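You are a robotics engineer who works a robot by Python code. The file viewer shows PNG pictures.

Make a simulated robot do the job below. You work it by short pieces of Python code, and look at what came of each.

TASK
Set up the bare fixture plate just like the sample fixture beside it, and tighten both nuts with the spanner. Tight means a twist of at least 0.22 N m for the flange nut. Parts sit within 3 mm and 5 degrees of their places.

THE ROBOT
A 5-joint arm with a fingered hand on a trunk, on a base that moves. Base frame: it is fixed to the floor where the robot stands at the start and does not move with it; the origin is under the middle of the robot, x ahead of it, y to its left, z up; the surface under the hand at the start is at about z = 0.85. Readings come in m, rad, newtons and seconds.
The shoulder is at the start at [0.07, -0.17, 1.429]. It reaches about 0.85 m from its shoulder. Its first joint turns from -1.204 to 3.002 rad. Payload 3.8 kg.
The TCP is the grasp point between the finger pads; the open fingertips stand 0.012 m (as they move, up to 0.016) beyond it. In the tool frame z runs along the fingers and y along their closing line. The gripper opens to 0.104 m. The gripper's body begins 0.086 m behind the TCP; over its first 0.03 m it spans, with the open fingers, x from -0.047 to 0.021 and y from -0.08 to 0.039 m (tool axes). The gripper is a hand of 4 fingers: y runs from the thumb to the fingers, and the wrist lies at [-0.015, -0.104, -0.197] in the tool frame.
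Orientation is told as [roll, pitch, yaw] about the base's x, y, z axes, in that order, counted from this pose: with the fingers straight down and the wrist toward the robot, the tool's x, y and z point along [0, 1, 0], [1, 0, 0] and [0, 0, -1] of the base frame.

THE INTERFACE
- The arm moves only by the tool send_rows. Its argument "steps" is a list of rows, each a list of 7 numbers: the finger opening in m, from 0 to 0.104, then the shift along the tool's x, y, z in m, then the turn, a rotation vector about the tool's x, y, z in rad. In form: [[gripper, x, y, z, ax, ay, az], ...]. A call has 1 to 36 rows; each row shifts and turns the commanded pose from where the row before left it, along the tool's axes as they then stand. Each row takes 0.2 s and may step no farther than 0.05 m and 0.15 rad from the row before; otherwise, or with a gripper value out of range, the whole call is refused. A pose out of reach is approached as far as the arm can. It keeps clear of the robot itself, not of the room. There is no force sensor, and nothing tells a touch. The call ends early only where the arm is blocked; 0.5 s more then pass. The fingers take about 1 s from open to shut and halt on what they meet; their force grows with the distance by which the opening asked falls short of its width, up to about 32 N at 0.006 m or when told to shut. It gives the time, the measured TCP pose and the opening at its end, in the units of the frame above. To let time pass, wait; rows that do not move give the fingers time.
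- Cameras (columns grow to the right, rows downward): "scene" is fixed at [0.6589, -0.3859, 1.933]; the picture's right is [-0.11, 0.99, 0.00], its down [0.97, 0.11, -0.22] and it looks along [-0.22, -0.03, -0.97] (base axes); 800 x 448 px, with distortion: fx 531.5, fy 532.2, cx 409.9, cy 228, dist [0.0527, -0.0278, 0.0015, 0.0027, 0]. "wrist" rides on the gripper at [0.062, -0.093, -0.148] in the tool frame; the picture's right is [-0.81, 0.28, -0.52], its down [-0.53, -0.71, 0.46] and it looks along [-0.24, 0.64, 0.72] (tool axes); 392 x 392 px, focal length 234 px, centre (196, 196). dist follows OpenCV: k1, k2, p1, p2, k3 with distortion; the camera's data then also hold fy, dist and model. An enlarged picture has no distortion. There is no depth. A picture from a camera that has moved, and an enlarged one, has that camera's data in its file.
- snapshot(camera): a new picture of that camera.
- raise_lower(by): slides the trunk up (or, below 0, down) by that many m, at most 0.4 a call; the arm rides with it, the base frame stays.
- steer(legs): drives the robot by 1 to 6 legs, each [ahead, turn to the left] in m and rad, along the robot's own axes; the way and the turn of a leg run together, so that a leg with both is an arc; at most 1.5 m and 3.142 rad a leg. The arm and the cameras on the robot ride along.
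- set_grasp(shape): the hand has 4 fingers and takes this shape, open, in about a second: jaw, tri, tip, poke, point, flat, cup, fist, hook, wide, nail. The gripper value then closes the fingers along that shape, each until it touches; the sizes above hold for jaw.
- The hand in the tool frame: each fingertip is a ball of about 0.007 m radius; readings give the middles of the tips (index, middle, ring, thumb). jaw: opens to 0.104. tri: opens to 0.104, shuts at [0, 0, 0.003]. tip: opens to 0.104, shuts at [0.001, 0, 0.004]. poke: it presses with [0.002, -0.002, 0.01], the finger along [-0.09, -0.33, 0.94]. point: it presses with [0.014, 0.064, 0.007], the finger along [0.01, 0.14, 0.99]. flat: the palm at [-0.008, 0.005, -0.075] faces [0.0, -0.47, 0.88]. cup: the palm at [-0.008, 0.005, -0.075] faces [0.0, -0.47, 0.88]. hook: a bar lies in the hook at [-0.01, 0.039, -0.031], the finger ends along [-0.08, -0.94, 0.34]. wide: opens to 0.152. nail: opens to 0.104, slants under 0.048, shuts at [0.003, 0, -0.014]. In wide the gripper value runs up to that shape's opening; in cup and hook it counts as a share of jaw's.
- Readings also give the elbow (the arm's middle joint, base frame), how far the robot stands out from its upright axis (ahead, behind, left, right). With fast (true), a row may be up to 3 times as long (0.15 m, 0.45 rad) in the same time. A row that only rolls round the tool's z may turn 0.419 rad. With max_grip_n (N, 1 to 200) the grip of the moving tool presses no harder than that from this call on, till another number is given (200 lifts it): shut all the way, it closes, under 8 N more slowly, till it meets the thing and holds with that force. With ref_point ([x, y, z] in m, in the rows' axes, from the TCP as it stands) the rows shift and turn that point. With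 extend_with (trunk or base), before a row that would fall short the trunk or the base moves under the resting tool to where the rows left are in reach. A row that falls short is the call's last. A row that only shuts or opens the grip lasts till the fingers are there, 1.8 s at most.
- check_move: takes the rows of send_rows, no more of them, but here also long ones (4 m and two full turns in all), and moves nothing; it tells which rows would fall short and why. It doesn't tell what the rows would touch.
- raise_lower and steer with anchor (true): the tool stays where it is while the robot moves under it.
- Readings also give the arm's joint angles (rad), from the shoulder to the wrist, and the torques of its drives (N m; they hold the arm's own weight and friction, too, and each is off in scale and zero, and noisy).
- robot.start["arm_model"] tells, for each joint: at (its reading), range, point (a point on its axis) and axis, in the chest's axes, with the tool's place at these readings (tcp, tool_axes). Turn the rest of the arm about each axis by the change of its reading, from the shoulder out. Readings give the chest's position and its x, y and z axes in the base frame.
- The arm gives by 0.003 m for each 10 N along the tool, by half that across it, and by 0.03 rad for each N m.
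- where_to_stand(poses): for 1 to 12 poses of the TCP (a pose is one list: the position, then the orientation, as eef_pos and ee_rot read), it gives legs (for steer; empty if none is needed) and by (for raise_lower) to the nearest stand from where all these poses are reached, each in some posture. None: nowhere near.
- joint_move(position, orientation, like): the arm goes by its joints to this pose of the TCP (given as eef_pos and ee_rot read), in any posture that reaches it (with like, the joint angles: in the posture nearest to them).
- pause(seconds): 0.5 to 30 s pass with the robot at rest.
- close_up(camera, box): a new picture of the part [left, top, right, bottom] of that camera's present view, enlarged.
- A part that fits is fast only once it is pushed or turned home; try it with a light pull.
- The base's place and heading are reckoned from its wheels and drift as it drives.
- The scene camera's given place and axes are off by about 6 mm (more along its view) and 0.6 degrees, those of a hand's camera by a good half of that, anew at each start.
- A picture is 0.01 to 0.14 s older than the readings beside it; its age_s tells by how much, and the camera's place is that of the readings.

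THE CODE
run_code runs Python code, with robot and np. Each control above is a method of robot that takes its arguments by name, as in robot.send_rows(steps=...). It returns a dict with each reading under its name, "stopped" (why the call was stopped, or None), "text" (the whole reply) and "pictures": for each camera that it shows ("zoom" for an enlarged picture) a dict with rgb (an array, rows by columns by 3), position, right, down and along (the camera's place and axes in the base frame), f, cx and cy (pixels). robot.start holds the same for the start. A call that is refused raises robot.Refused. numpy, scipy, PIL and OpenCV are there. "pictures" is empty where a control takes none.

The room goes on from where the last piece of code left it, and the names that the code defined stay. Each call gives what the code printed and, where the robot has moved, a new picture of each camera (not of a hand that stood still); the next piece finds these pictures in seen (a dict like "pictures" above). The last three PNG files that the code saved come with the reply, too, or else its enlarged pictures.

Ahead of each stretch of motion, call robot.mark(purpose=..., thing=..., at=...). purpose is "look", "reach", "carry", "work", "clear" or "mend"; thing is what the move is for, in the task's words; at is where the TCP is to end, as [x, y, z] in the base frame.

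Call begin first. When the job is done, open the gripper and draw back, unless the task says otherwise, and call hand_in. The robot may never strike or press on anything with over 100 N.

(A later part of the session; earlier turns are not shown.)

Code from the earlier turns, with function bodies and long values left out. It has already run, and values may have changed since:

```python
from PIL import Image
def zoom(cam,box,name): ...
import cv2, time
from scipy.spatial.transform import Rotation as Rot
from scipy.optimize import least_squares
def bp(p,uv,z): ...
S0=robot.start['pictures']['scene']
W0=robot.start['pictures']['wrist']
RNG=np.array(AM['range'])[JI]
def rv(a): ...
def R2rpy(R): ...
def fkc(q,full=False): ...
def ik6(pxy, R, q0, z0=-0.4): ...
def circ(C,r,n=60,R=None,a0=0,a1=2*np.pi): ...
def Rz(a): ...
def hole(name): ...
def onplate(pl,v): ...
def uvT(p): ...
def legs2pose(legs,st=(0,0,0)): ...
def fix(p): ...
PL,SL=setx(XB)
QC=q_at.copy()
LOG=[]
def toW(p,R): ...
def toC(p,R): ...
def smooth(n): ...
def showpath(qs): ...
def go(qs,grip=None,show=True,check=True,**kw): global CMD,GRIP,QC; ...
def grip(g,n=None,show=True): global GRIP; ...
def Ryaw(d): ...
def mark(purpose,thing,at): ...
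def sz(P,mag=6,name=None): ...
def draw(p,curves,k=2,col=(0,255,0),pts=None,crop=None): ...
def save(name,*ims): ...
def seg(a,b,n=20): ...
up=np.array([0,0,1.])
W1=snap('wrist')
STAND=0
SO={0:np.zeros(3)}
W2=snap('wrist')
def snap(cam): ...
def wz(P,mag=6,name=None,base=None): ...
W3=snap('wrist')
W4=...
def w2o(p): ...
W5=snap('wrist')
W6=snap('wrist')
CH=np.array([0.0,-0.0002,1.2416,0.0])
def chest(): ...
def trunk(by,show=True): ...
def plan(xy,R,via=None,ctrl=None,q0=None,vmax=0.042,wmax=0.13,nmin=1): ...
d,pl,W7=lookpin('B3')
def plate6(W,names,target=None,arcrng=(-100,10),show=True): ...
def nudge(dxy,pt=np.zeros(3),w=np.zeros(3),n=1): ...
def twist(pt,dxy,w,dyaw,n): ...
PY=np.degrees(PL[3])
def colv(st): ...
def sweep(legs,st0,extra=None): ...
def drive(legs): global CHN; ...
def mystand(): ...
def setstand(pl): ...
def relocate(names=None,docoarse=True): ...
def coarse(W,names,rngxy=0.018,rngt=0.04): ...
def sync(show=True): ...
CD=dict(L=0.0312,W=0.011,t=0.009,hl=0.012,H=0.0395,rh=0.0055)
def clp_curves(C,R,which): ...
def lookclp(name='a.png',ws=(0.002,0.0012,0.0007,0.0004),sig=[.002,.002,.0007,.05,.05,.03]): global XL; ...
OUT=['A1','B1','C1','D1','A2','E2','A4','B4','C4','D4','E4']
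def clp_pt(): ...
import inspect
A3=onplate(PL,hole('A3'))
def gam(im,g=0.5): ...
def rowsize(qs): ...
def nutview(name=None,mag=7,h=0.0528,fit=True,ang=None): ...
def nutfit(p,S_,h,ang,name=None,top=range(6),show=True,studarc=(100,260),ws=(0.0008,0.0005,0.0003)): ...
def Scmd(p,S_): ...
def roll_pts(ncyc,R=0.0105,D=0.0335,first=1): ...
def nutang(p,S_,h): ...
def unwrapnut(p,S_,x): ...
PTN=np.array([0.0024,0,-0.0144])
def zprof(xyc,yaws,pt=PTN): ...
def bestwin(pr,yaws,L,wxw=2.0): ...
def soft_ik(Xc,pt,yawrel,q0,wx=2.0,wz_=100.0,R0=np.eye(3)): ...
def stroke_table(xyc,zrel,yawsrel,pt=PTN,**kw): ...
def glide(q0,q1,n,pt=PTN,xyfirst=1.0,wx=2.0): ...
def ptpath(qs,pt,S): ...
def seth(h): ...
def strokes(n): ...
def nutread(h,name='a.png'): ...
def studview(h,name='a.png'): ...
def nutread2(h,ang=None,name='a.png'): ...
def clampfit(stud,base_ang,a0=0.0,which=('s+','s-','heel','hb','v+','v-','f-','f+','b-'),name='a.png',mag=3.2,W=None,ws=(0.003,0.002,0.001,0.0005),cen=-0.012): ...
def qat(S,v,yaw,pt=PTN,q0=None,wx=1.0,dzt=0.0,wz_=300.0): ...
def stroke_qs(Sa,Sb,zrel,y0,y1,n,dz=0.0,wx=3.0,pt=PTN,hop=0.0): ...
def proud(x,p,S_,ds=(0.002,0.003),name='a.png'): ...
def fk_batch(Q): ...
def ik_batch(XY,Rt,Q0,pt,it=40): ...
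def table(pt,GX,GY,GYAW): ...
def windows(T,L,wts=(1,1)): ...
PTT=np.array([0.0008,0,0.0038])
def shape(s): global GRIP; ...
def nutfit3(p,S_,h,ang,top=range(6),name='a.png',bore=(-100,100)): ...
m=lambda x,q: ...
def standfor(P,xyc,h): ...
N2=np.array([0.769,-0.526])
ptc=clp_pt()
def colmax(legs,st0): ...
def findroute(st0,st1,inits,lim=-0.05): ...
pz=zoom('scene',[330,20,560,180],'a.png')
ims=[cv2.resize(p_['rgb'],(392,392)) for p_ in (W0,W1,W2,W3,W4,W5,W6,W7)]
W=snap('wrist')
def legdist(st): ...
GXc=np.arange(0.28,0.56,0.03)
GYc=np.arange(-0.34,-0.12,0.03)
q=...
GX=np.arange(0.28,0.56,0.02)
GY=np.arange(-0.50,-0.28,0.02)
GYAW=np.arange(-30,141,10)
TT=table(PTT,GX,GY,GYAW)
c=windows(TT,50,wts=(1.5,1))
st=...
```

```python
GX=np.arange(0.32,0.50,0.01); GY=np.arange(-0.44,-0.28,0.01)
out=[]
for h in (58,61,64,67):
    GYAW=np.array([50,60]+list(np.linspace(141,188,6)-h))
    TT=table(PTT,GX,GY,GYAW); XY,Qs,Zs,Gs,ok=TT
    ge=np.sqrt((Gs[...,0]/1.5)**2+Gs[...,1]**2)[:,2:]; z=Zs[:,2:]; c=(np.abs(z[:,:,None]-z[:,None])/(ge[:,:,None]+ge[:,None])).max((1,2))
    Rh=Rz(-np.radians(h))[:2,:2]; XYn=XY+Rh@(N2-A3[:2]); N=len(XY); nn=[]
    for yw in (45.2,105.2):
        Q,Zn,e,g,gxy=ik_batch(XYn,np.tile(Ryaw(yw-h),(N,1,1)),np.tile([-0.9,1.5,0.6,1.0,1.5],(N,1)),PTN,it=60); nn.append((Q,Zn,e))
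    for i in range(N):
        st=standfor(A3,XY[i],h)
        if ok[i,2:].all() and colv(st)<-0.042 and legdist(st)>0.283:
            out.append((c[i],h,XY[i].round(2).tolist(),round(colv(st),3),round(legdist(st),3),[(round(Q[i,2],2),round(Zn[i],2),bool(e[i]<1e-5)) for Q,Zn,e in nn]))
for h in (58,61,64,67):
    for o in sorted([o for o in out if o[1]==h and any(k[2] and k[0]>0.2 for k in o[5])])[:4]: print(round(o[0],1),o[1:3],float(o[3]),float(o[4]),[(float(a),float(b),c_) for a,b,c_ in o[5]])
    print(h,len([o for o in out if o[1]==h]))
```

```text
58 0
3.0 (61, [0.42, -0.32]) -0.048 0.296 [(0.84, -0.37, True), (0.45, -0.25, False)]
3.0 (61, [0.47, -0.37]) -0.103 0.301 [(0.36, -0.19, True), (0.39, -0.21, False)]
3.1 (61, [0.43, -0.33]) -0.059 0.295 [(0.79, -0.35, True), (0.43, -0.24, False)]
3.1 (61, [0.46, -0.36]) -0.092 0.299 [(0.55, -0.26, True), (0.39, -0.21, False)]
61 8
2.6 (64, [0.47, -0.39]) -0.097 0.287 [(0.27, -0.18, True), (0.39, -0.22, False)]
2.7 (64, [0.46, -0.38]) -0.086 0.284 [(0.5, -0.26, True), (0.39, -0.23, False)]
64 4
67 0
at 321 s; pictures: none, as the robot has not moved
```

```python
hA=-12; xyA=np.array([0.368,-0.305]); SA=standfor(A3,xyA,hA); print(SA,uvT(SA),colv(SA),legdist(SA))
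Rrel=Ryaw(PY-hA)
qA,zA,e=ik6(xyA-(Rrel@ptc)[:2],Rrel,np.array([-1.02,2.1,2.4,-1.0,2.3])); print(qA,zA,e)
for s_ in np.linspace(0,1,9):
    q=QC+(qA-QC)*s_; p_,R_=toW(*fkc(q)); print(p_.round(3),np.degrees(R2rpy(R_)).round(1))
pw,Rw=toW(*fkc(qA))
try:
    qs=plan(pw[:2],Rw); showpath(qs)
except Exception as ex: print(ex)
s=least_squares(lambda x:np.r_[(legs2pose(x.reshape(-1,2),mystand())-SA)*100,x[2]-0.15],[0.55,0.4,0.15,-1.5]); l2=s.x.reshape(-1,2); print(l2); tr=sweep(l2,mystand()); print(min(legdist(t) for t in tr))
```

```text
[ 0.1747  0.1607 -0.2094] [ 0.2172 -0.2338] -0.2572360877103115 0.3171018512291713
[-1.0146  2.1637  2.4139 -0.9857  2.327 ] -0.3576319351732551 1.0592792558741876e-09
[ 0.273 -0.578  0.917] [-0.  -0.  66.7]
[ 0.31  -0.558  0.939] [ 1.5  2.7 64.3]
[ 0.34  -0.534  0.963] [ 2.1  5.  61.3]
[ 0.365 -0.506  0.989] [ 1.8  6.7 57.9]
[ 0.383 -0.477  1.017] [ 1.1  7.3 54.1]
[ 0.394 -0.446  1.044] [ 0.2  7.  50.2]
[ 0.4   -0.416  1.072] [-0.5  5.5 46.4]
[ 0.4   -0.386  1.099] [-0.6  3.1 42.9]
[ 0.395 -0.358  1.126] [ 0.  -0.  39.7]
   [ 0.276 -0.573  0.918] [ 0.  -0.  66.2] [-1.09  0.81  1.84 -0.05  0.59]
   [ 0.281 -0.565  0.92 ] [ 0.  -0.  65.1] [-1.08  0.81  1.86 -0.08  0.61]
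   [ 0.287 -0.554  0.925] [-0.  -0.  63.7] [-1.06  0.82  1.89 -0.13  0.63]
   [ 0.295 -0.54   0.931] [-0. -0. 62.] [-1.04  0.83  1.92 -0.2   0.67]
   [ 0.304 -0.524  0.941] [ 0. -0. 60.] [-1.01  0.85  1.97 -0.27  0.72]
   [ 0.313 -0.506  0.954] [ 0.  -0.  57.9] [-0.99  0.87  2.03 -0.36  0.78]
   [ 0.324 -0.487  0.972] [ 0.  -0.  55.6] [-0.96  0.92  2.1  -0.46  0.85]
   [ 0.334 -0.468  0.995] [ 0.  -0.  53.2] [-0.94  0.99  2.18 -0.58  0.96]
   [ 0.345 -0.449  1.026] [ 0.  -0.  50.9] [-0.92  1.11  2.27 -0.7   1.11]
   [ 0.355 -0.43   1.06 ] [ 0.  -0.  48.6] [-0.92  1.28  2.36 -0.81  1.32]
   [ 0.365 -0.413  1.09 ] [ 0.  -0.  46.4] [-0.92  1.5   2.42 -0.9   1.56]
   [ 0.374 -0.397  1.11 ] [ 0.  -0.  44.4] [-0.94  1.71  2.45 -0.95  1.8 ]
   [ 0.382 -0.383  1.121] [ 0.  -0.  42.7] [-0.96  1.89  2.45 -0.97  2.  ]
   [ 0.388 -0.371  1.126] [ 0.  -0.  41.3] [-0.98  2.02  2.44 -0.98  2.16]
   [ 0.392 -0.363  1.127] [ 0.  -0.  40.3] [-1.    2.11  2.43 -0.99  2.27]
   [ 0.395 -0.358  1.126] [ 0.  -0.  39.7] [-1.01  2.16  2.41 -0.99  2.33]
[[ 0.5705  0.8108]
 [ 0.15   -1.9107]]
column v max -0.038, leg dist min 0.361, end [0.1747 0.1607] -11.999999999999991
0.2971141860508673
at 321 s; pictures: none, as the robot has not moved
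```

```python
s=least_squares(lambda x:np.r_[(legs2pose([[0.15,x[0]],[x[1],0],[0.06,x[2]]],mystand())-SA)*100],[0.35,0.45,-1.45]); x=s.x
legs=[[0.15,float(x[0])],[float(x[1]),0.0],[0.06,float(x[2])]]; print(np.round(legs,3),s.cost); tr=sweep(legs,mystand()); print(min(legdist(t) for t in tr))
assert max(colv(t) for t in tr)<-0.05
qs=plan(pw[:2],Rw,vmax=0.046)
go(qs)
drive(legs); CMD=sync()
F_=relocate(OUT)
print(toC(A3,np.eye(3))[0])
```

```text
[[ 0.15   0.406]
 [ 0.479  0.   ]
 [ 0.06  -1.506]] 2.157041537713704e-28
column v max -0.049, leg dist min 0.350, end [0.1747 0.1607] -11.999999999999991
0.2870732708419317
Traceback (most recent call last):
  File "code187", line 4, in <module>
    assert max(colv(t) for t in tr)<-0.05
           ^^^^^^^^^^^^^^^^^^^^^^^^^^^^^^
AssertionError
at 321 s; pictures: none, as the robot has not moved
```

```python
s=least_squares(lambda x:np.r_[(legs2pose([[0.22,x[0]],[x[1],0],[0.06,x[2]]],mystand())-SA)*100],[0.35,0.45,-1.45]); x=s.x
legs=[[0.22,float(x[0])],[float(x[1]),0.0],[0.06,float(x[2])]]; print(np.round(legs,3),s.cost); tr=sweep(legs,mystand())
assert max(colv(t) for t in tr)<-0.045
qs=plan(pw[:2],Rw,vmax=0.046)
go(qs)
drive(legs); CMD=sync()
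```

```text
[[ 0.22   0.432]
 [ 0.41   0.   ]
 [ 0.06  -1.532]] 2.3496345321524277e-28
column v max -0.043, leg dist min 0.352, end [0.1747 0.1607] -11.999999999999991
Traceback (most recent call last):
  File "code188", line 4, in <module>
    assert max(colv(t) for t in tr)<-0.045
           ^^^^^^^^^^^^^^^^^^^^^^^^^^^^^^^
AssertionError
at 321 s; pictures: none, as the robot has not moved
```

```python
legs=findroute(mystand(),SA,[[[0.1,0.35],[0.5,0.01],[0.08,-1.45]]],lim=-0.056); legs=[[round(a,4),round(b,4)] for a,b in legs]; print(legs); tr=sweep(legs,mystand()); print(min(legdist(t) for t in tr))
assert max(colv(t) for t in tr)<-0.05
qs=plan(pw[:2],Rw,vmax=0.046)
go(qs)
drive(legs); CMD=sync()
```

```text
[[0.0018, 0.3055], [0.6656, -0.0], [0.0003, -1.4054]]
column v max -0.076, leg dist min 0.347, end [0.1747 0.1607] -11.998471300029829
0.283912659927132
t 324.4 stop None pos [ 0.3961 -0.3579  1.1248] rpy [ 0.29 -0.17 40.06] open 0.0156 err mm [ 1.   0.2 -1.6] deg [0.33 0.05 0.34] tq [ 9.12  4.95  1.63 -0.55  0.03]
t 332.8 stop None pos [ 0.4768 -0.2071  1.1269] rpy [  0.11  -0.17 -23.37] open 0.0152 err mm [-0.1  0.4  0.5] deg [ 0.04 -0.2  -0.07] tq [ 9.15  5.46  1.73 -0.63  0.07]
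sync d mm [-0.33  0.6  -0.45] deg [ 0.095 -0.228 -0.103] [1.     1.0001 1.    ]
at 333 s; pictures: scene, wrist
```

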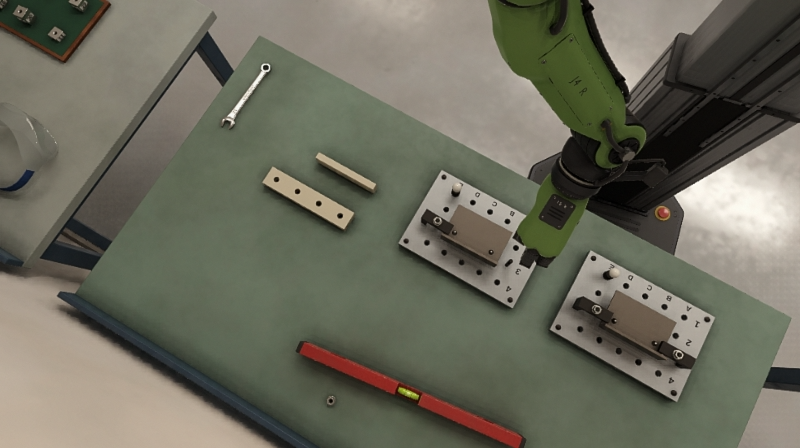

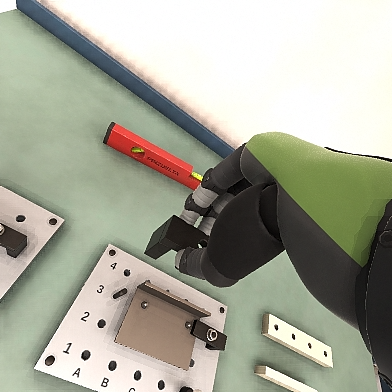

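```python
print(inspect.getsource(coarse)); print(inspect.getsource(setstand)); print(OUT)
W=snap('wrist'); pl=np.r_[w2o(PL[:3]),PL[3]-SO[STAND][2]]
save('b.png',draw(W,[circ(onplate(pl,hole(h)),0.006,10,np.eye(3)) for h in OUT],k=3))
F_=relocate(OUT)
print(toC(A3,np.eye(3))[0])
C,R,W,w=lookclp()
```

```text
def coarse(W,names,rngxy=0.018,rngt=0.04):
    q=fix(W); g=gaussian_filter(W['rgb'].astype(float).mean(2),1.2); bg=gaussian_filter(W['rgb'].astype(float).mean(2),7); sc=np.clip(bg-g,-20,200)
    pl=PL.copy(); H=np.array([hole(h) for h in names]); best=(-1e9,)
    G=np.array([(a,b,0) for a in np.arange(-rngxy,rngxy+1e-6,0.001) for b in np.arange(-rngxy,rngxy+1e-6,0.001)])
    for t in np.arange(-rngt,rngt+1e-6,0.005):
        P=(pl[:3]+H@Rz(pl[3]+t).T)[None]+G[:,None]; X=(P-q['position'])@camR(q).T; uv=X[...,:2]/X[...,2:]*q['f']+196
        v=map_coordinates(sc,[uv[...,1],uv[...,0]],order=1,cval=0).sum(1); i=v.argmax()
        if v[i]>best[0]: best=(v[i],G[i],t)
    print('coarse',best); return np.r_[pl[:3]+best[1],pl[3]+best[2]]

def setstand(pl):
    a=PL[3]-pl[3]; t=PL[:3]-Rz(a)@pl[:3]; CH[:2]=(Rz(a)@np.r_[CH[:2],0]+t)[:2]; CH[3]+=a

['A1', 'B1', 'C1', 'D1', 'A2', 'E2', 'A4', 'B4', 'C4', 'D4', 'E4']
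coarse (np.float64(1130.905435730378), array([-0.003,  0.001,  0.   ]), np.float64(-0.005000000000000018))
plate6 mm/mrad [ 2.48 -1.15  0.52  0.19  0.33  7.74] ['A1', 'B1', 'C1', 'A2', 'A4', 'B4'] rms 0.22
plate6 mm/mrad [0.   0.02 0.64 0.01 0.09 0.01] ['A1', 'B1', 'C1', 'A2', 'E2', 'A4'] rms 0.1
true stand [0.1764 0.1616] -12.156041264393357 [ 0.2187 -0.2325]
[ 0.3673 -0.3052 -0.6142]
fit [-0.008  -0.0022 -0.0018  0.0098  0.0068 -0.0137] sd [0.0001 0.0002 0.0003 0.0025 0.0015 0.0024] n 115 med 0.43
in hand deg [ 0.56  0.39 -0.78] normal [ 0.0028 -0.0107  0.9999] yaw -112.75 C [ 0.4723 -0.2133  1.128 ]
at 333 s; pictures: b.png, a.png
```

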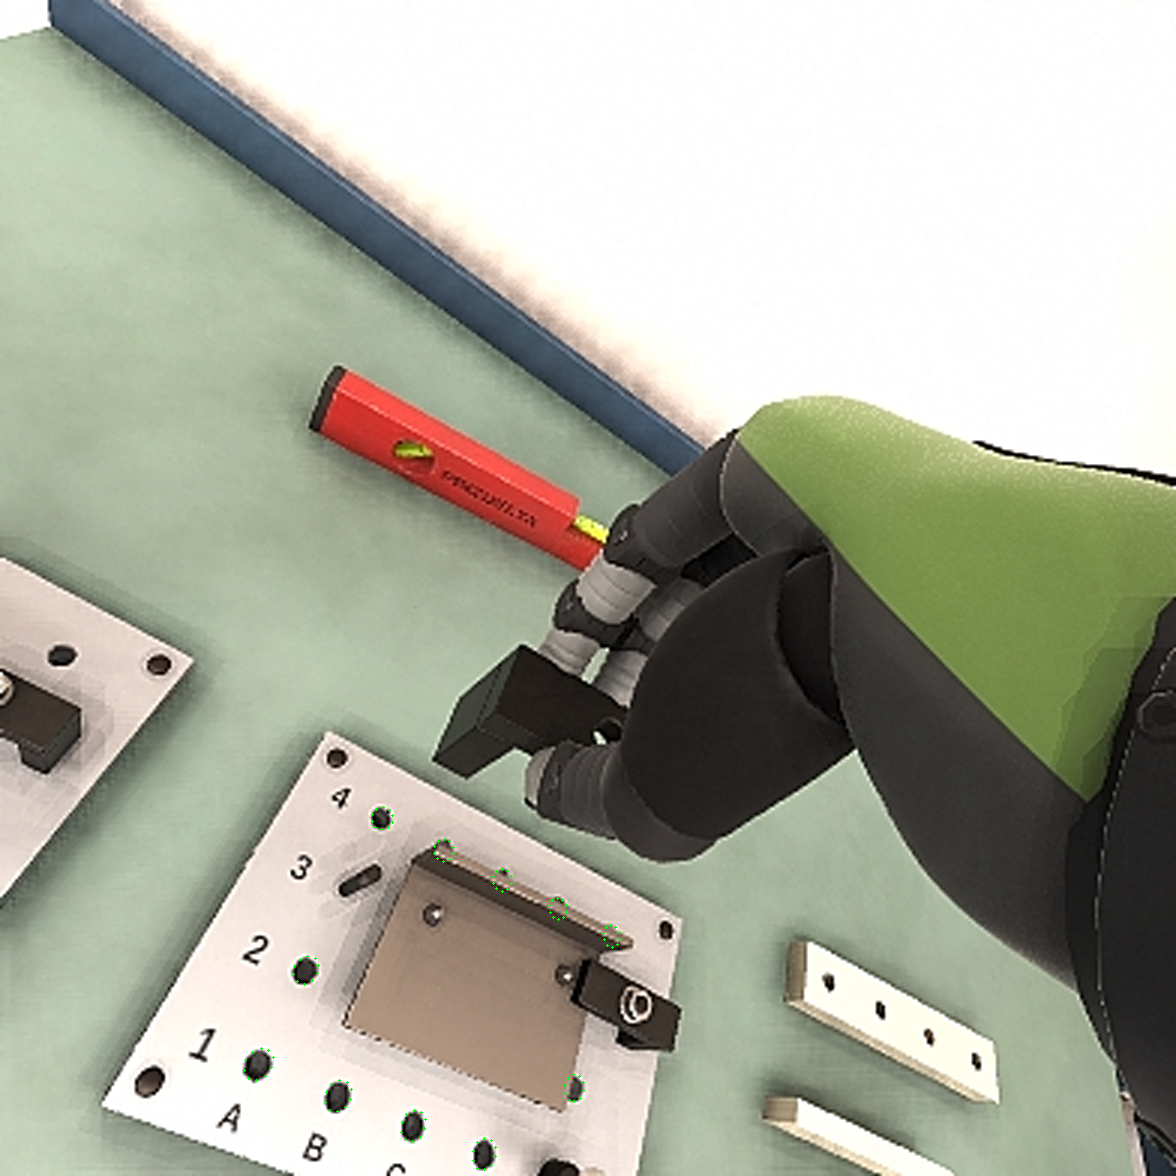

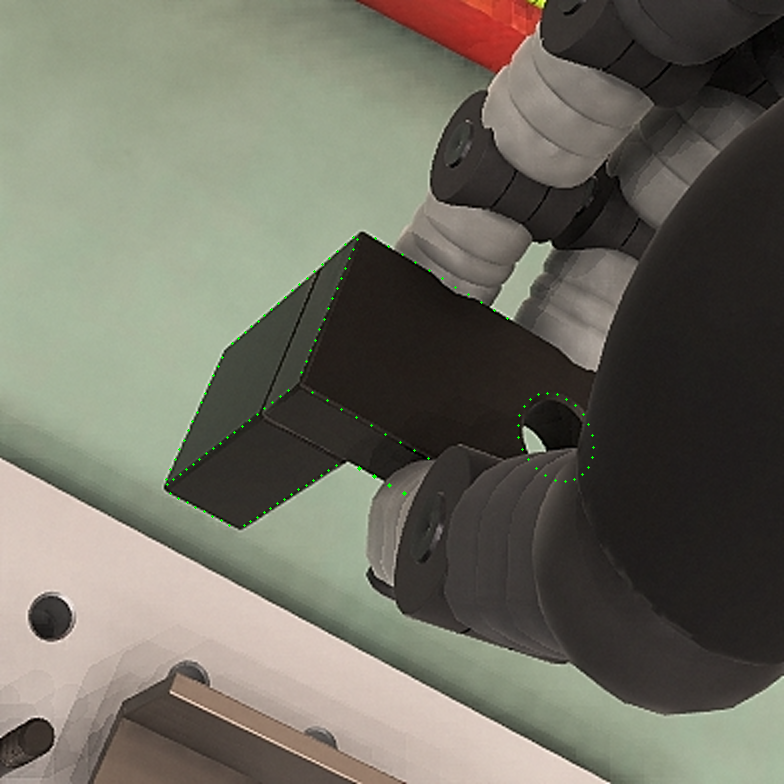

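```python
STUD='A3'
F_,Rp=plate6(W,OUT)
def clamp_err(C,R,F_,Rp):
    U=C-CD['t']*R[:,2]; Rt=Rp@Rz(-np.pi/2); w_=Rot.from_matrix(Rt@R.T).as_rotvec(); d=F_('A3')-U
    print('underside off mm',(d*1e3).round(2),'turn deg',np.degrees(w_).round(2)); return U,d,w_
U,d,w_=clamp_err(C,R,F_,Rp)
dz=nudge(d[:2],clp_pt(),w_,n=2); print(dz)
trunk(F_('A3')[2]+0.054-U[2]-dz)
C,R,W,w=lookclp(); F_,Rp=plate6(W,OUT); U,d,w_=clamp_err(C,R,F_,Rp)
```

```text
plate6 mm/mrad [ 0.   -0.    0.64  0.03  0.07  0.  ] ['A1', 'B1', 'C1', 'A2', 'E2', 'A4'] rms 0.09
underside off mm [  -1.05   -0.87 -247.85] turn deg [-0.61 -0.15 -0.56]
t 334.4 stop None pos [ 0.4758 -0.2076  1.1276] rpy [ -0.17  -0.69 -24.06] open 0.0152 err mm [-0.6  0.  -1. ] deg [ 0.13 -0.16  0.07] tq [ 8.95  5.24  1.43 -0.56  0.1 ]
0.0027166006499586004
t 337.2 stop None pos [ 0.4762 -0.2079  0.9336] rpy [ -0.17  -0.69 -24.06] open 0.0153 err mm [-0.2 -0.3  1.6] deg [ 0.13 -0.16  0.06] tq [ 8.7   5.51  1.15 -0.46  0.11]
fit [-0.007  -0.0034 -0.0022 -0.0104 -0.0382  0.0907] sd [0.0001 0.0002 0.0003 0.0022 0.0013 0.0022] n 116 med 0.37
in hand deg [-0.6  -2.19  5.2 ] normal [-0.0019  0.0464  0.9989] yaw -119.3 C [ 0.4704 -0.2127  0.9347]
plate6 mm/mrad [ 0.57 -0.24  0.64  0.11 -0.01 -0.9 ] ['A1', 'B1', 'A2'] rms 0.19
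underside off mm [  1.42  -1.18 -54.52] turn deg [2.66 0.25 5.91]
at 337 s; pictures: scene, wrist, a.png
```

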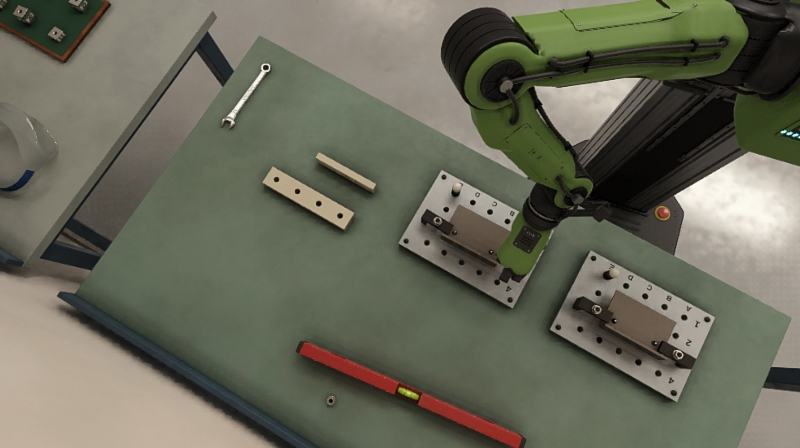

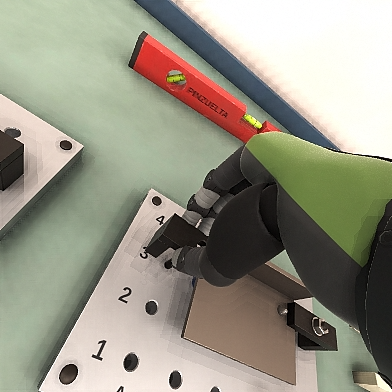

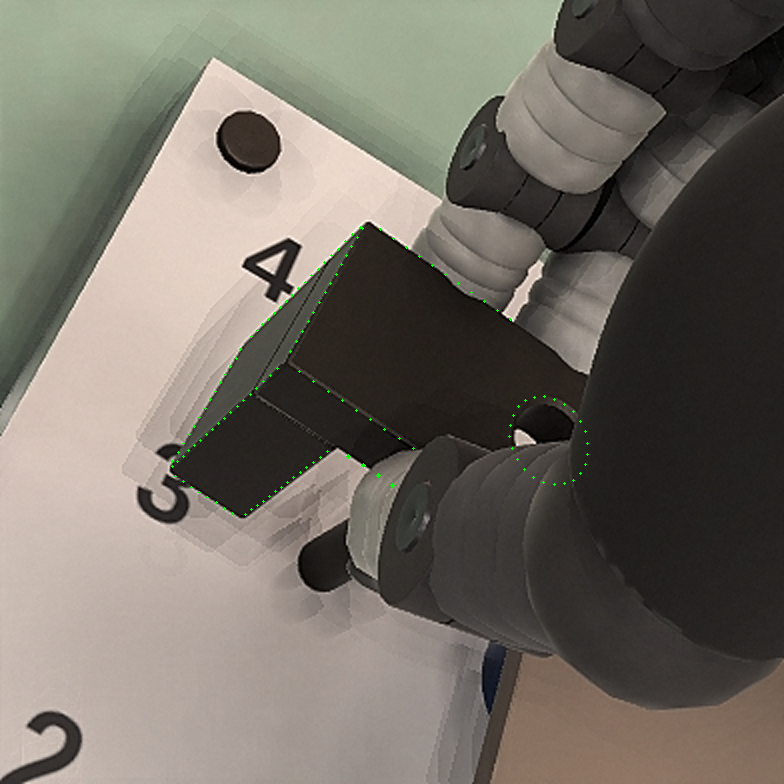

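```python
print([(l['time'],l['fingertips'],l['opening']) for l in LOG[-5:]])
pz=sz(A3+0.05*up,7); q=fix(pz)
wall=[seg(onplate(PL,[0.0185,0.06,0.061]),onplate(PL,[0.0185,-0.06,0.061]),30),seg(onplate(PL,[0.023,0.06,0.061]),onplate(PL,[0.023,-0.06,0.061]),30)]
pg=dict(pz); pg['rgb']=gam(pz['rgb'],0.6)
save('a.png',draw(pg,wall+clp_curves(C,R,['s+','s-','nose','heel']),k=2))
p2=wz(F_('B2')+0.03*up,2.2,base=W); pg=dict(p2); pg['rgb']=gam(p2['rgb'],0.7)
save('b.png',cv2.resize(pg['rgb'],None,fx=2.5,fy=2.5,interpolation=cv2.INTER_CUBIC))
```

```text
[(320.7, [[0.0076, 0.0142, 0.0045], [-0.0095, 0.014, 0.0043], [-0.0267, -0.0053, -0.0657], [0.0, -0.0168, 0.0028]], 0.0156), (324.4, [[0.0076, 0.0142, 0.0045], [-0.0095, 0.014, 0.0043], [-0.0267, -0.0053, -0.0657], [0.0, -0.0168, 0.0028]], 0.0156), (332.8, [[0.0101, 0.0141, 0.0035], [-0.0081, 0.0138, 0.0047], [-0.0267, -0.0053, -0.0657], [0.0, -0.0168, 0.0028]], 0.0152), (334.4, [[0.0101, 0.0141, 0.0035], [-0.0081, 0.0138, 0.0047], [-0.0267, -0.0053, -0.0657], [0.0, -0.0168, 0.0028]], 0.0152), (337.2, [[0.008, 0.0143, 0.004], [-0.0085, 0.0133, 0.0029], [-0.0267, -0.0053, -0.0657], [0.0026, -0.0163, 0.0037]], 0.0153)]
at 337 s; pictures: a.png, b.png
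```

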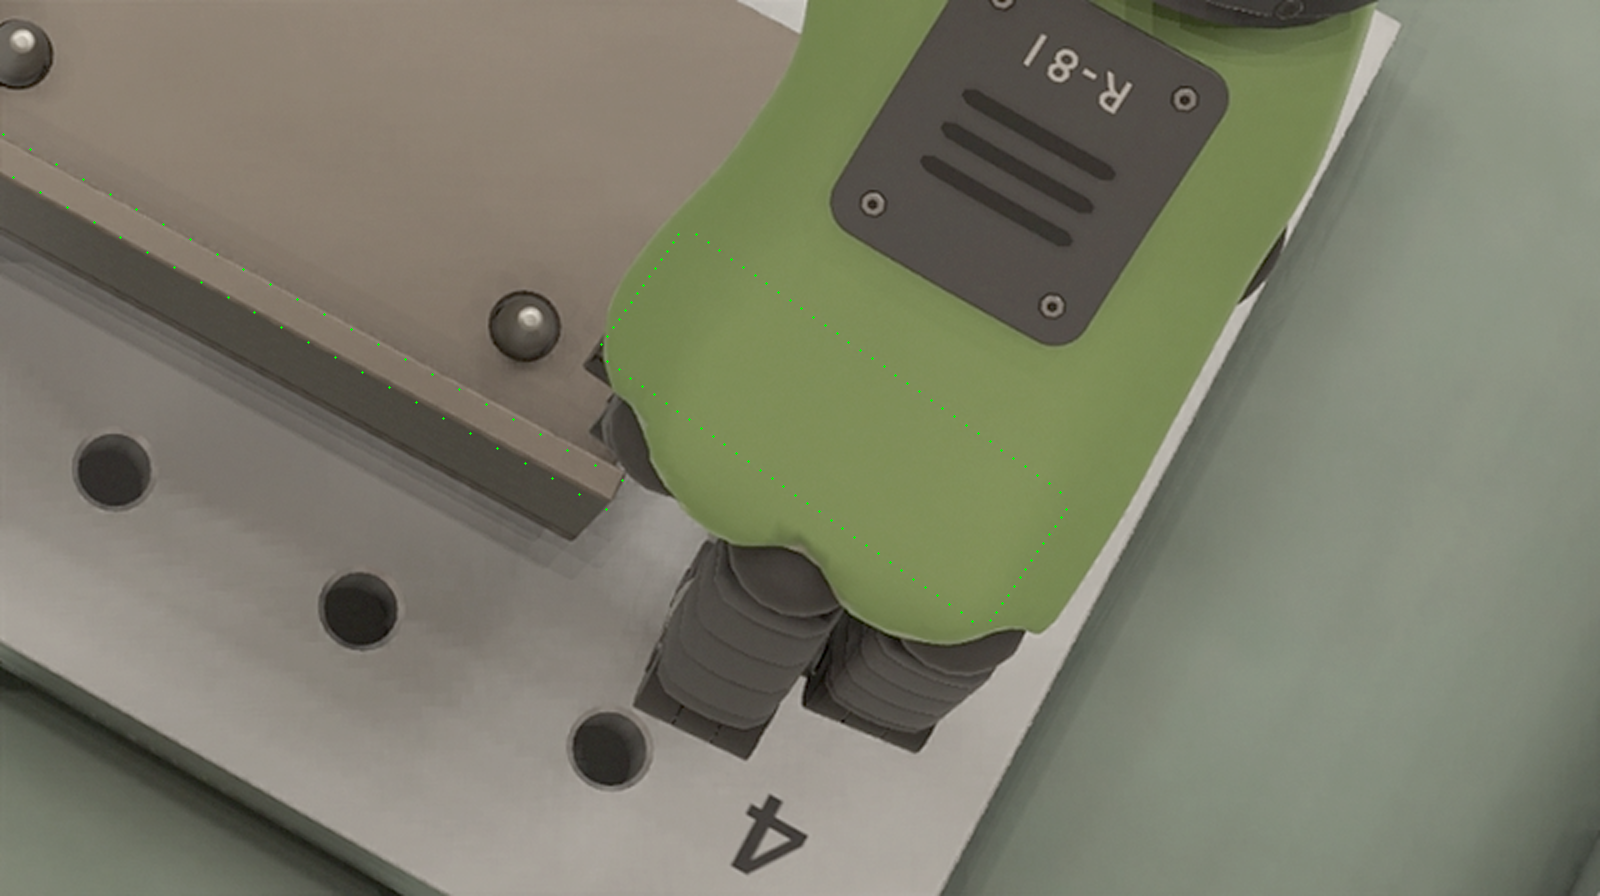

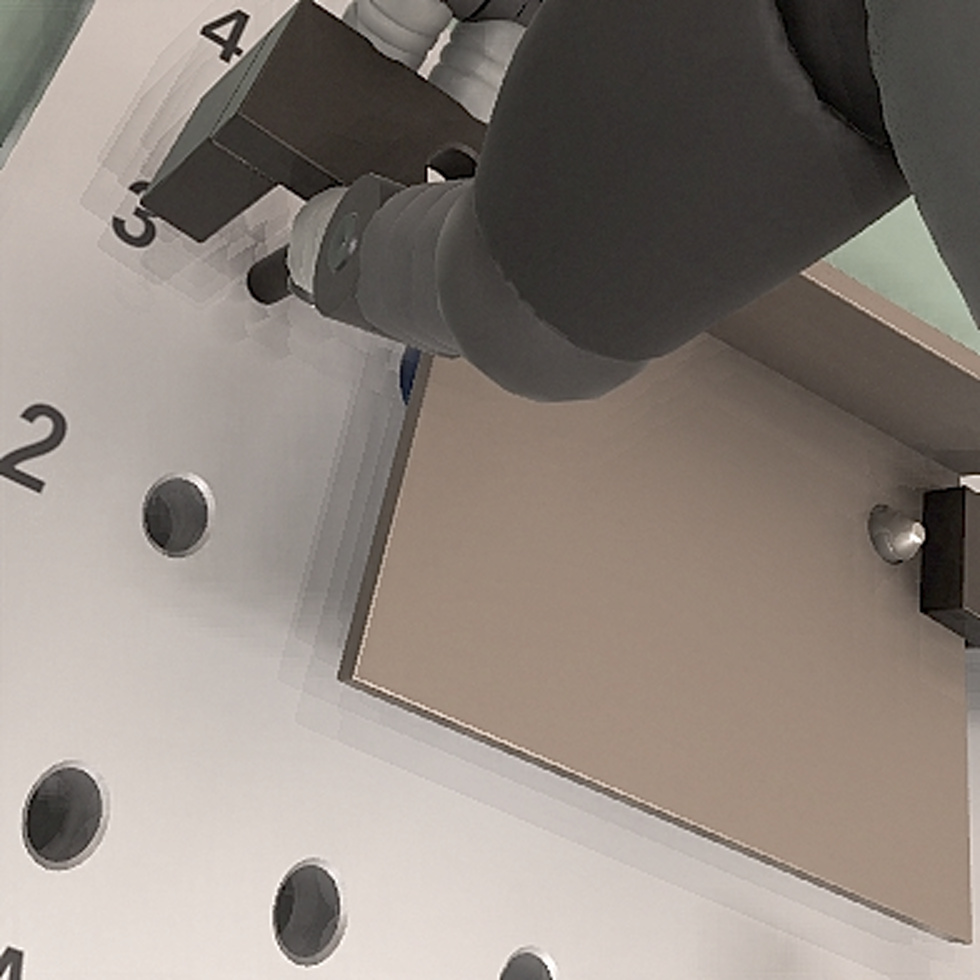

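```python
qs=twist(clp_pt(),d[:2],np.r_[w_[:2],0],w_[2],3); showpath(qs)
```

```text
dz mm [np.float64(-0.3), np.float64(-2.7), np.float64(-5.3)]
   [ 0.477 -0.208  0.932] [  0.3  -0.2 -22.4] [-0.99  2.11  2.42 -0.97  2.26]
   [ 0.477 -0.208  0.929] [  1.3   0.3 -20. ] [-0.97  2.06  2.39 -0.9   2.18]
   [ 0.477 -0.209  0.927] [  2.    0.7 -18.2] [-0.95  2.02  2.38 -0.84  2.13]
at 337 s; pictures: none, as the robot has not moved
```

```python
def trim_qs(pt,dX,w_,n=2,wts=(1,1,5),wz_=300):
    """shift tool point by dX (world) and turn by w_ (world rotvec) as nearly as 5 joints allow"""
    P,Rr=fkc(QC); A=chest()[1]; X0=P+Rr@pt; qs=[]; q=QC
    for s_ in smooth(n):
        Xs=X0+A.T@np.array(dX)*s_; Rs=rv(A.T@np.array(w_)*s_)@Rr
        def f(q):
            p_,R_=fkc(q); d=p_+R_@pt-Xs; return np.r_[d[:2]*500,d[2]*wz_,Rot.from_matrix(Rs.T@R_).as_rotvec()*wts]
        s=least_squares(f,q,bounds=(RNG[:,0]+0.005,RNG[:,1]-0.005),xtol=1e-11,ftol=1e-11); q=s.x; qs.append(q)
    print('trim: left over deg',np.degrees(s.fun[3:]/wts).round(2),'mm',(s.fun[:3]/[500,500,wz_]*1e3).round(2)); return qs
go(trim_qs(clp_pt(),np.r_[d[:2],0],w_,3))
C,R,W,w=lookclp(); F_,Rp=plate6(W,OUT); U,d,w_=clamp_err(C,R,F_,Rp)
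```

```text
trim: left over deg [-1.16 -0.42  0.01] mm [ 0.  0. -0.]
t 338.2 stop None pos [ 0.4776 -0.2078  0.9317] rpy [  1.78  -0.63 -18.22] open 0.0151 err mm [ 0.4  0.7 -0.6] deg [ 0.13 -0.12  0.03] tq [ 7.95  5.88  1.9  -0.45  0.11]
fit [-0.008  -0.0035 -0.0021 -0.0067 -0.0254  0.0946] sd [0.0001 0.0002 0.0003 0.0023 0.0014 0.0022] n 116 med 0.37
in hand deg [-0.39 -1.46  5.42] normal [-0.0173  0.0001  0.9998] yaw -113.64 C [ 0.4715 -0.2148  0.9339]
plate6 mm/mrad [ 0.03 -0.46  0.12  0.   -0.05 -0.59] ['A1', 'A2'] rms 0.19
underside off mm [ -0.38   0.22 -54.24] turn deg [0.   0.99 0.3 ]
at 338 s; pictures: scene, wrist, a.png
```

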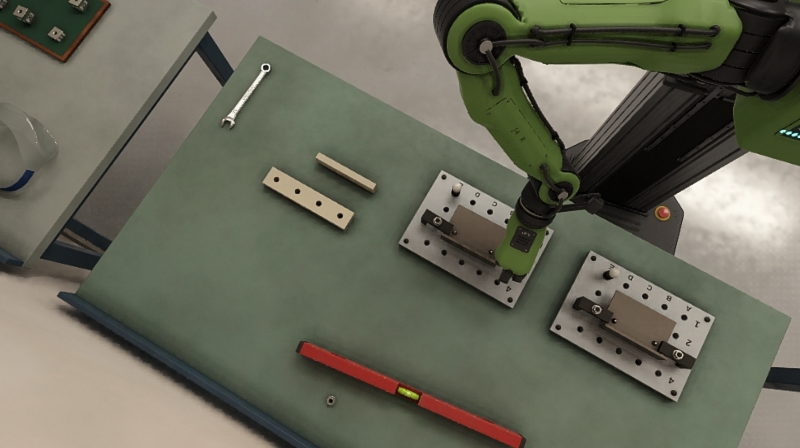

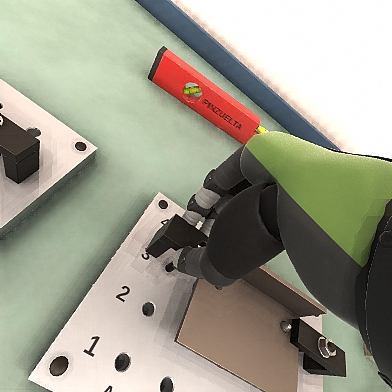

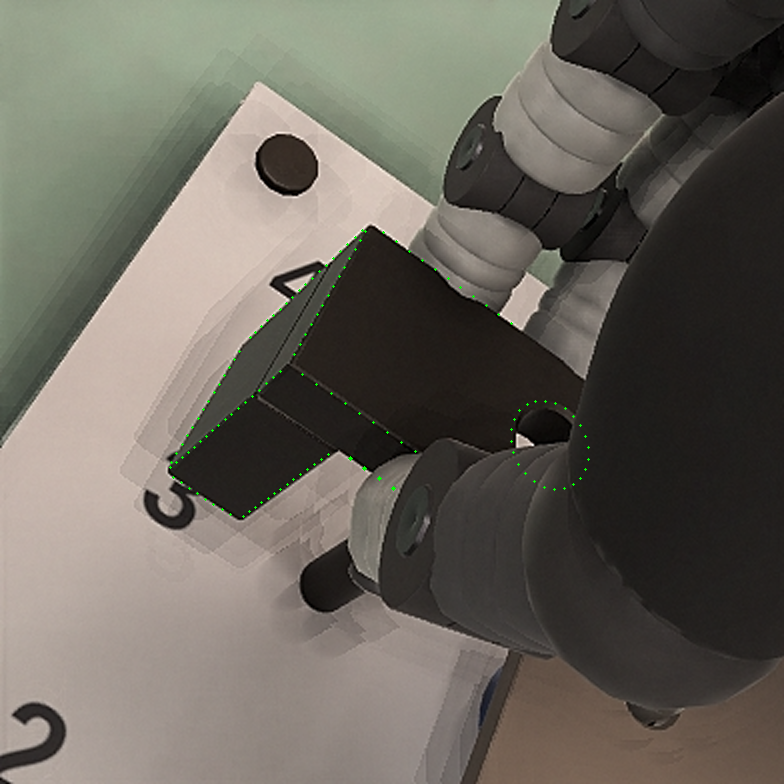

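```python
p=wz(F_('A3')+0.01*up,7,base=W); q=fix(p); pg=dict(p); pg['rgb']=gam(p['rgb'],0.6)
save('b.png',draw(pg,[circ(F_('A3')+h*up,0.004,16,Rp) for h in (0,0.01)]))
trunk(-0.008)
C,R,W,w=lookclp(); F_,Rp=plate6(W,OUT); U,d,w_=clamp_err(C,R,F_,Rp)
```

```text
t 338.8 stop None pos [ 0.4774 -0.2082  0.9242] rpy [  1.78  -0.46 -18.16] open 0.0153 err mm [ 0.2  0.3 -0.1] deg [0.19 0.04 0.09] tq [ 7.61  5.94  0.45 -0.77  0.05]
fit [-0.0082 -0.0032 -0.0021  0.0044 -0.0209  0.0817] sd [0.0001 0.0002 0.0003 0.0023 0.0013 0.0023] n 115 med 0.35
in hand deg [ 0.25 -1.2   4.68] normal [-0.0059 -0.0089  0.9999] yaw -112.84 C [ 0.4716 -0.2152  0.9261]
plate6 mm/mrad [ 0.15 -0.7   0.11  0.   -0.04 -0.41] ['A1', 'A2'] rms 0.13
underside off mm [ -0.29   0.28 -46.45] turn deg [-0.51  0.34 -0.49]
at 339 s; pictures: scene, wrist, b.png, a.png
```

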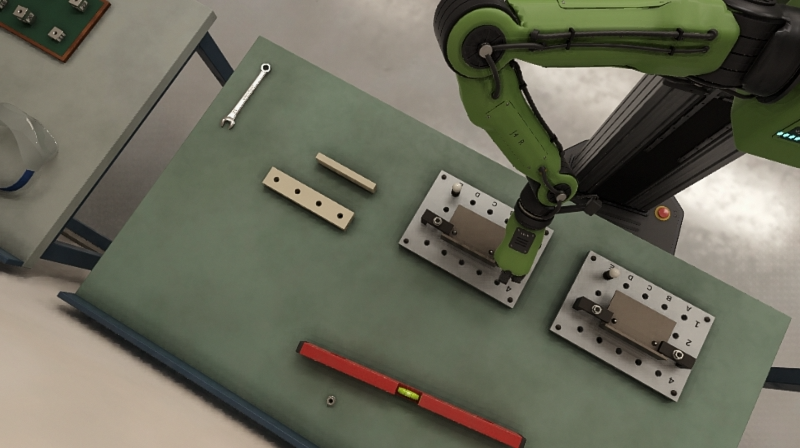

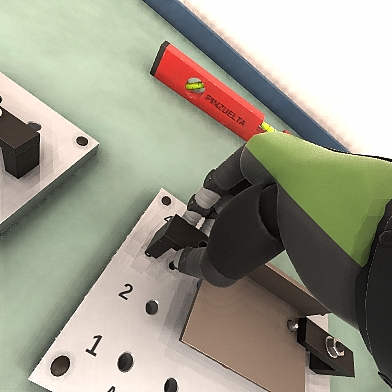

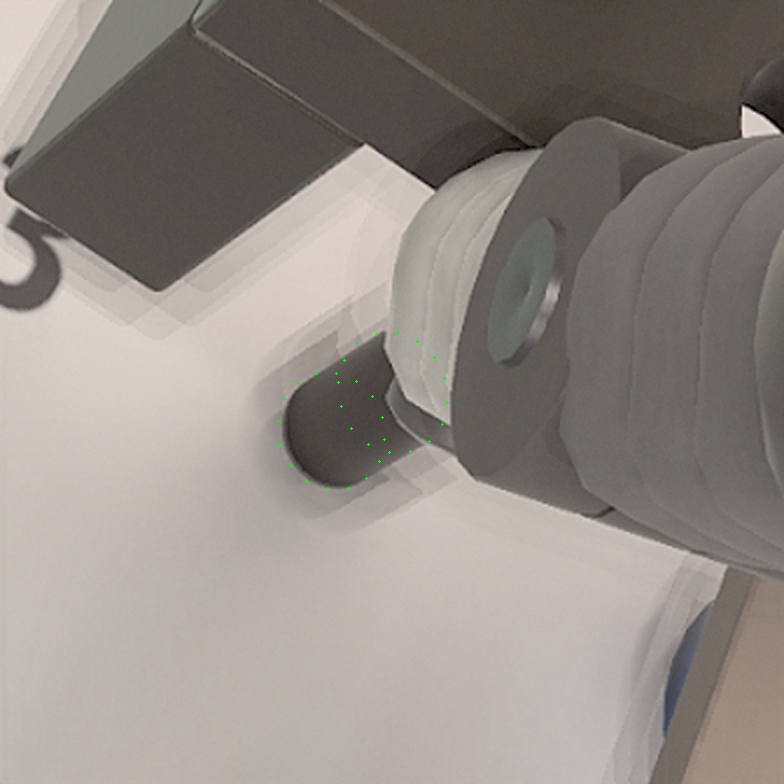

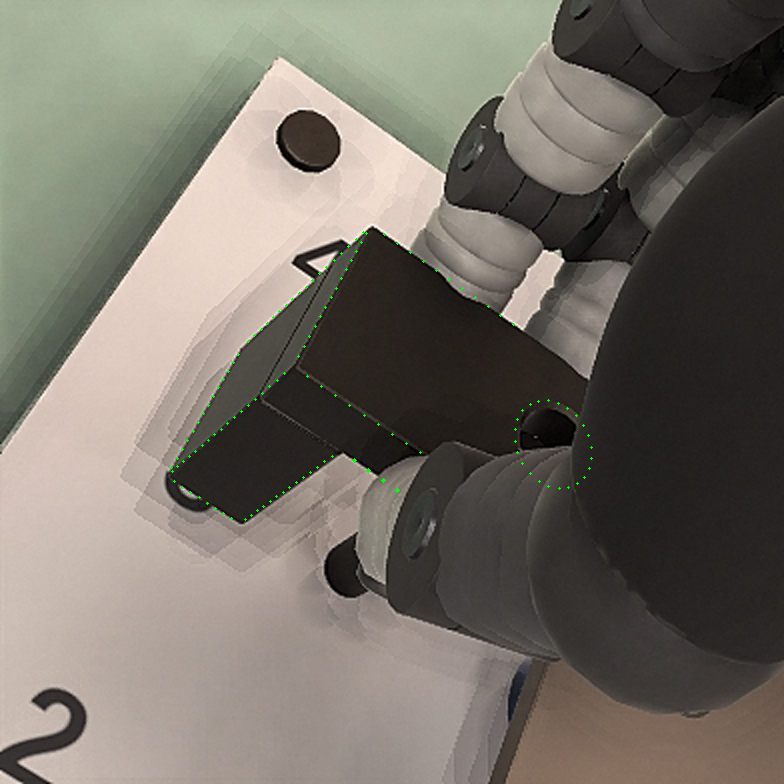

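```python
trunk(F_('A3')[2]+0.0299-U[2])
C,R,W,w=lookclp(); F_,Rp=plate6(W,OUT); U,d,w_=clamp_err(C,R,F_,Rp)
if abs(d[2]+0.0303)<0.0012 and abs(w_[2])<0.03:
    mark('clear','second clamp',toW(*CMD)[0]+0.1*up)
    grip(0.036)
    xc=clampfit('A3',-np.pi/2,0,which=('s+','s-','heel','hb','v+','v-','f-','f+'),name='b.png')
```

```text
t 339.7 stop None pos [ 0.4772 -0.2068  0.9084] rpy [  1.78  -0.86 -18.16] open 0.0153 err mm [0.  1.7 0.7] deg [ 0.06 -0.34  0.09] tq [ 6.78  5.86  0.53 -0.55 -0.04]
fit [-0.0084 -0.0031 -0.0024  0.0068 -0.0333  0.06  ] sd [0.0001 0.0002 0.0003 0.0022 0.0013 0.0022] n 115 med 0.33
in hand deg [ 0.39 -1.91  3.44] normal [-0.0062  0.0042  1.    ] yaw -111.59 C [ 0.4716 -0.215   0.91  ]
plate6 mm/mrad [ 0.58 -0.77 -0.26 -0.06 -0.02 -0.31] ['A1', 'A2'] rms 0.12
underside off mm [  0.13   0.2  -30.73] turn deg [ 0.24  0.35 -1.73]
at 340 s; pictures: scene, wrist, a.png
```

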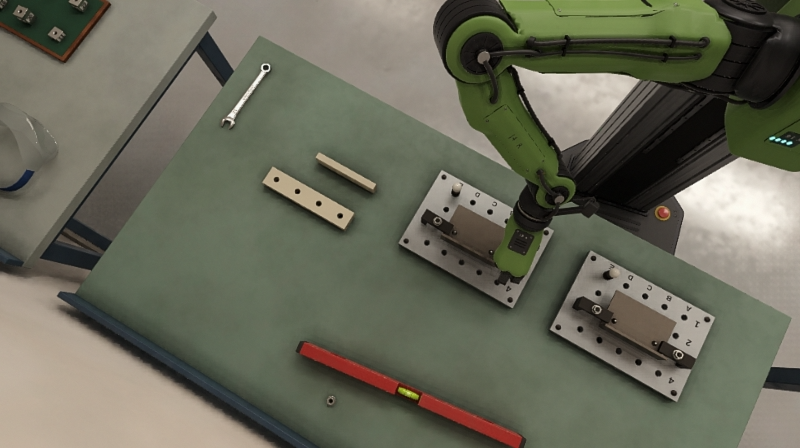

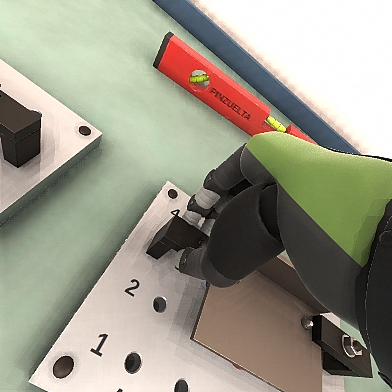

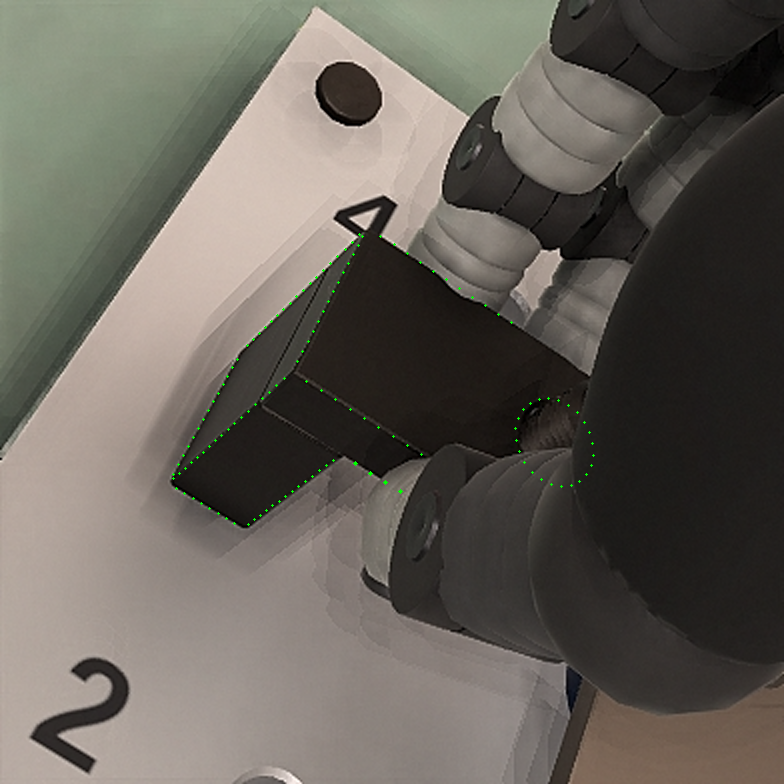

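```python
go(trim_qs(clp_pt(),[0,0,0],[0,0,w_[2]],1))
mark('clear','second clamp',toW(*CMD)[0]+0.1*up)
grip(0.036)
xc=clampfit('A3',-np.pi/2,0,which=('s+','s-','heel','hb','v+','v-','f-'),name='b.png')
```

```text
trim: left over deg [ 0.17  0.04 -0.  ] mm [-0. -0.  0.]
t 340.2 stop None pos [ 0.4776 -0.2069  0.9083] rpy [  1.78  -0.92 -19.54] open 0.0147 err mm [0.2 1.8 0.6] deg [-0.06 -0.54  0.44] tq [ 6.48  6.43  0.27 -0.84  0.02]
t 341.7 stop None pos [ 0.4775 -0.2098  0.9073] rpy [  1.78  -0.8  -19.54] open 0.0355 err mm [ 0.1 -1.2 -0.4] deg [-0.02 -0.43  0.44] tq [ 7.36  6.08  1.52 -0.31  0.07]
   tips [[0.0089, 0.025, 0.0033], [-0.0091, 0.0253, 0.0042], [-0.025, -0.0067, -0.056], [-0.0001, -0.0257, 0.0032]]
clamp offset mm [ 0.13  0.44 -0.02] turn deg 1.37
at 342 s; pictures: scene, wrist, b.png
```

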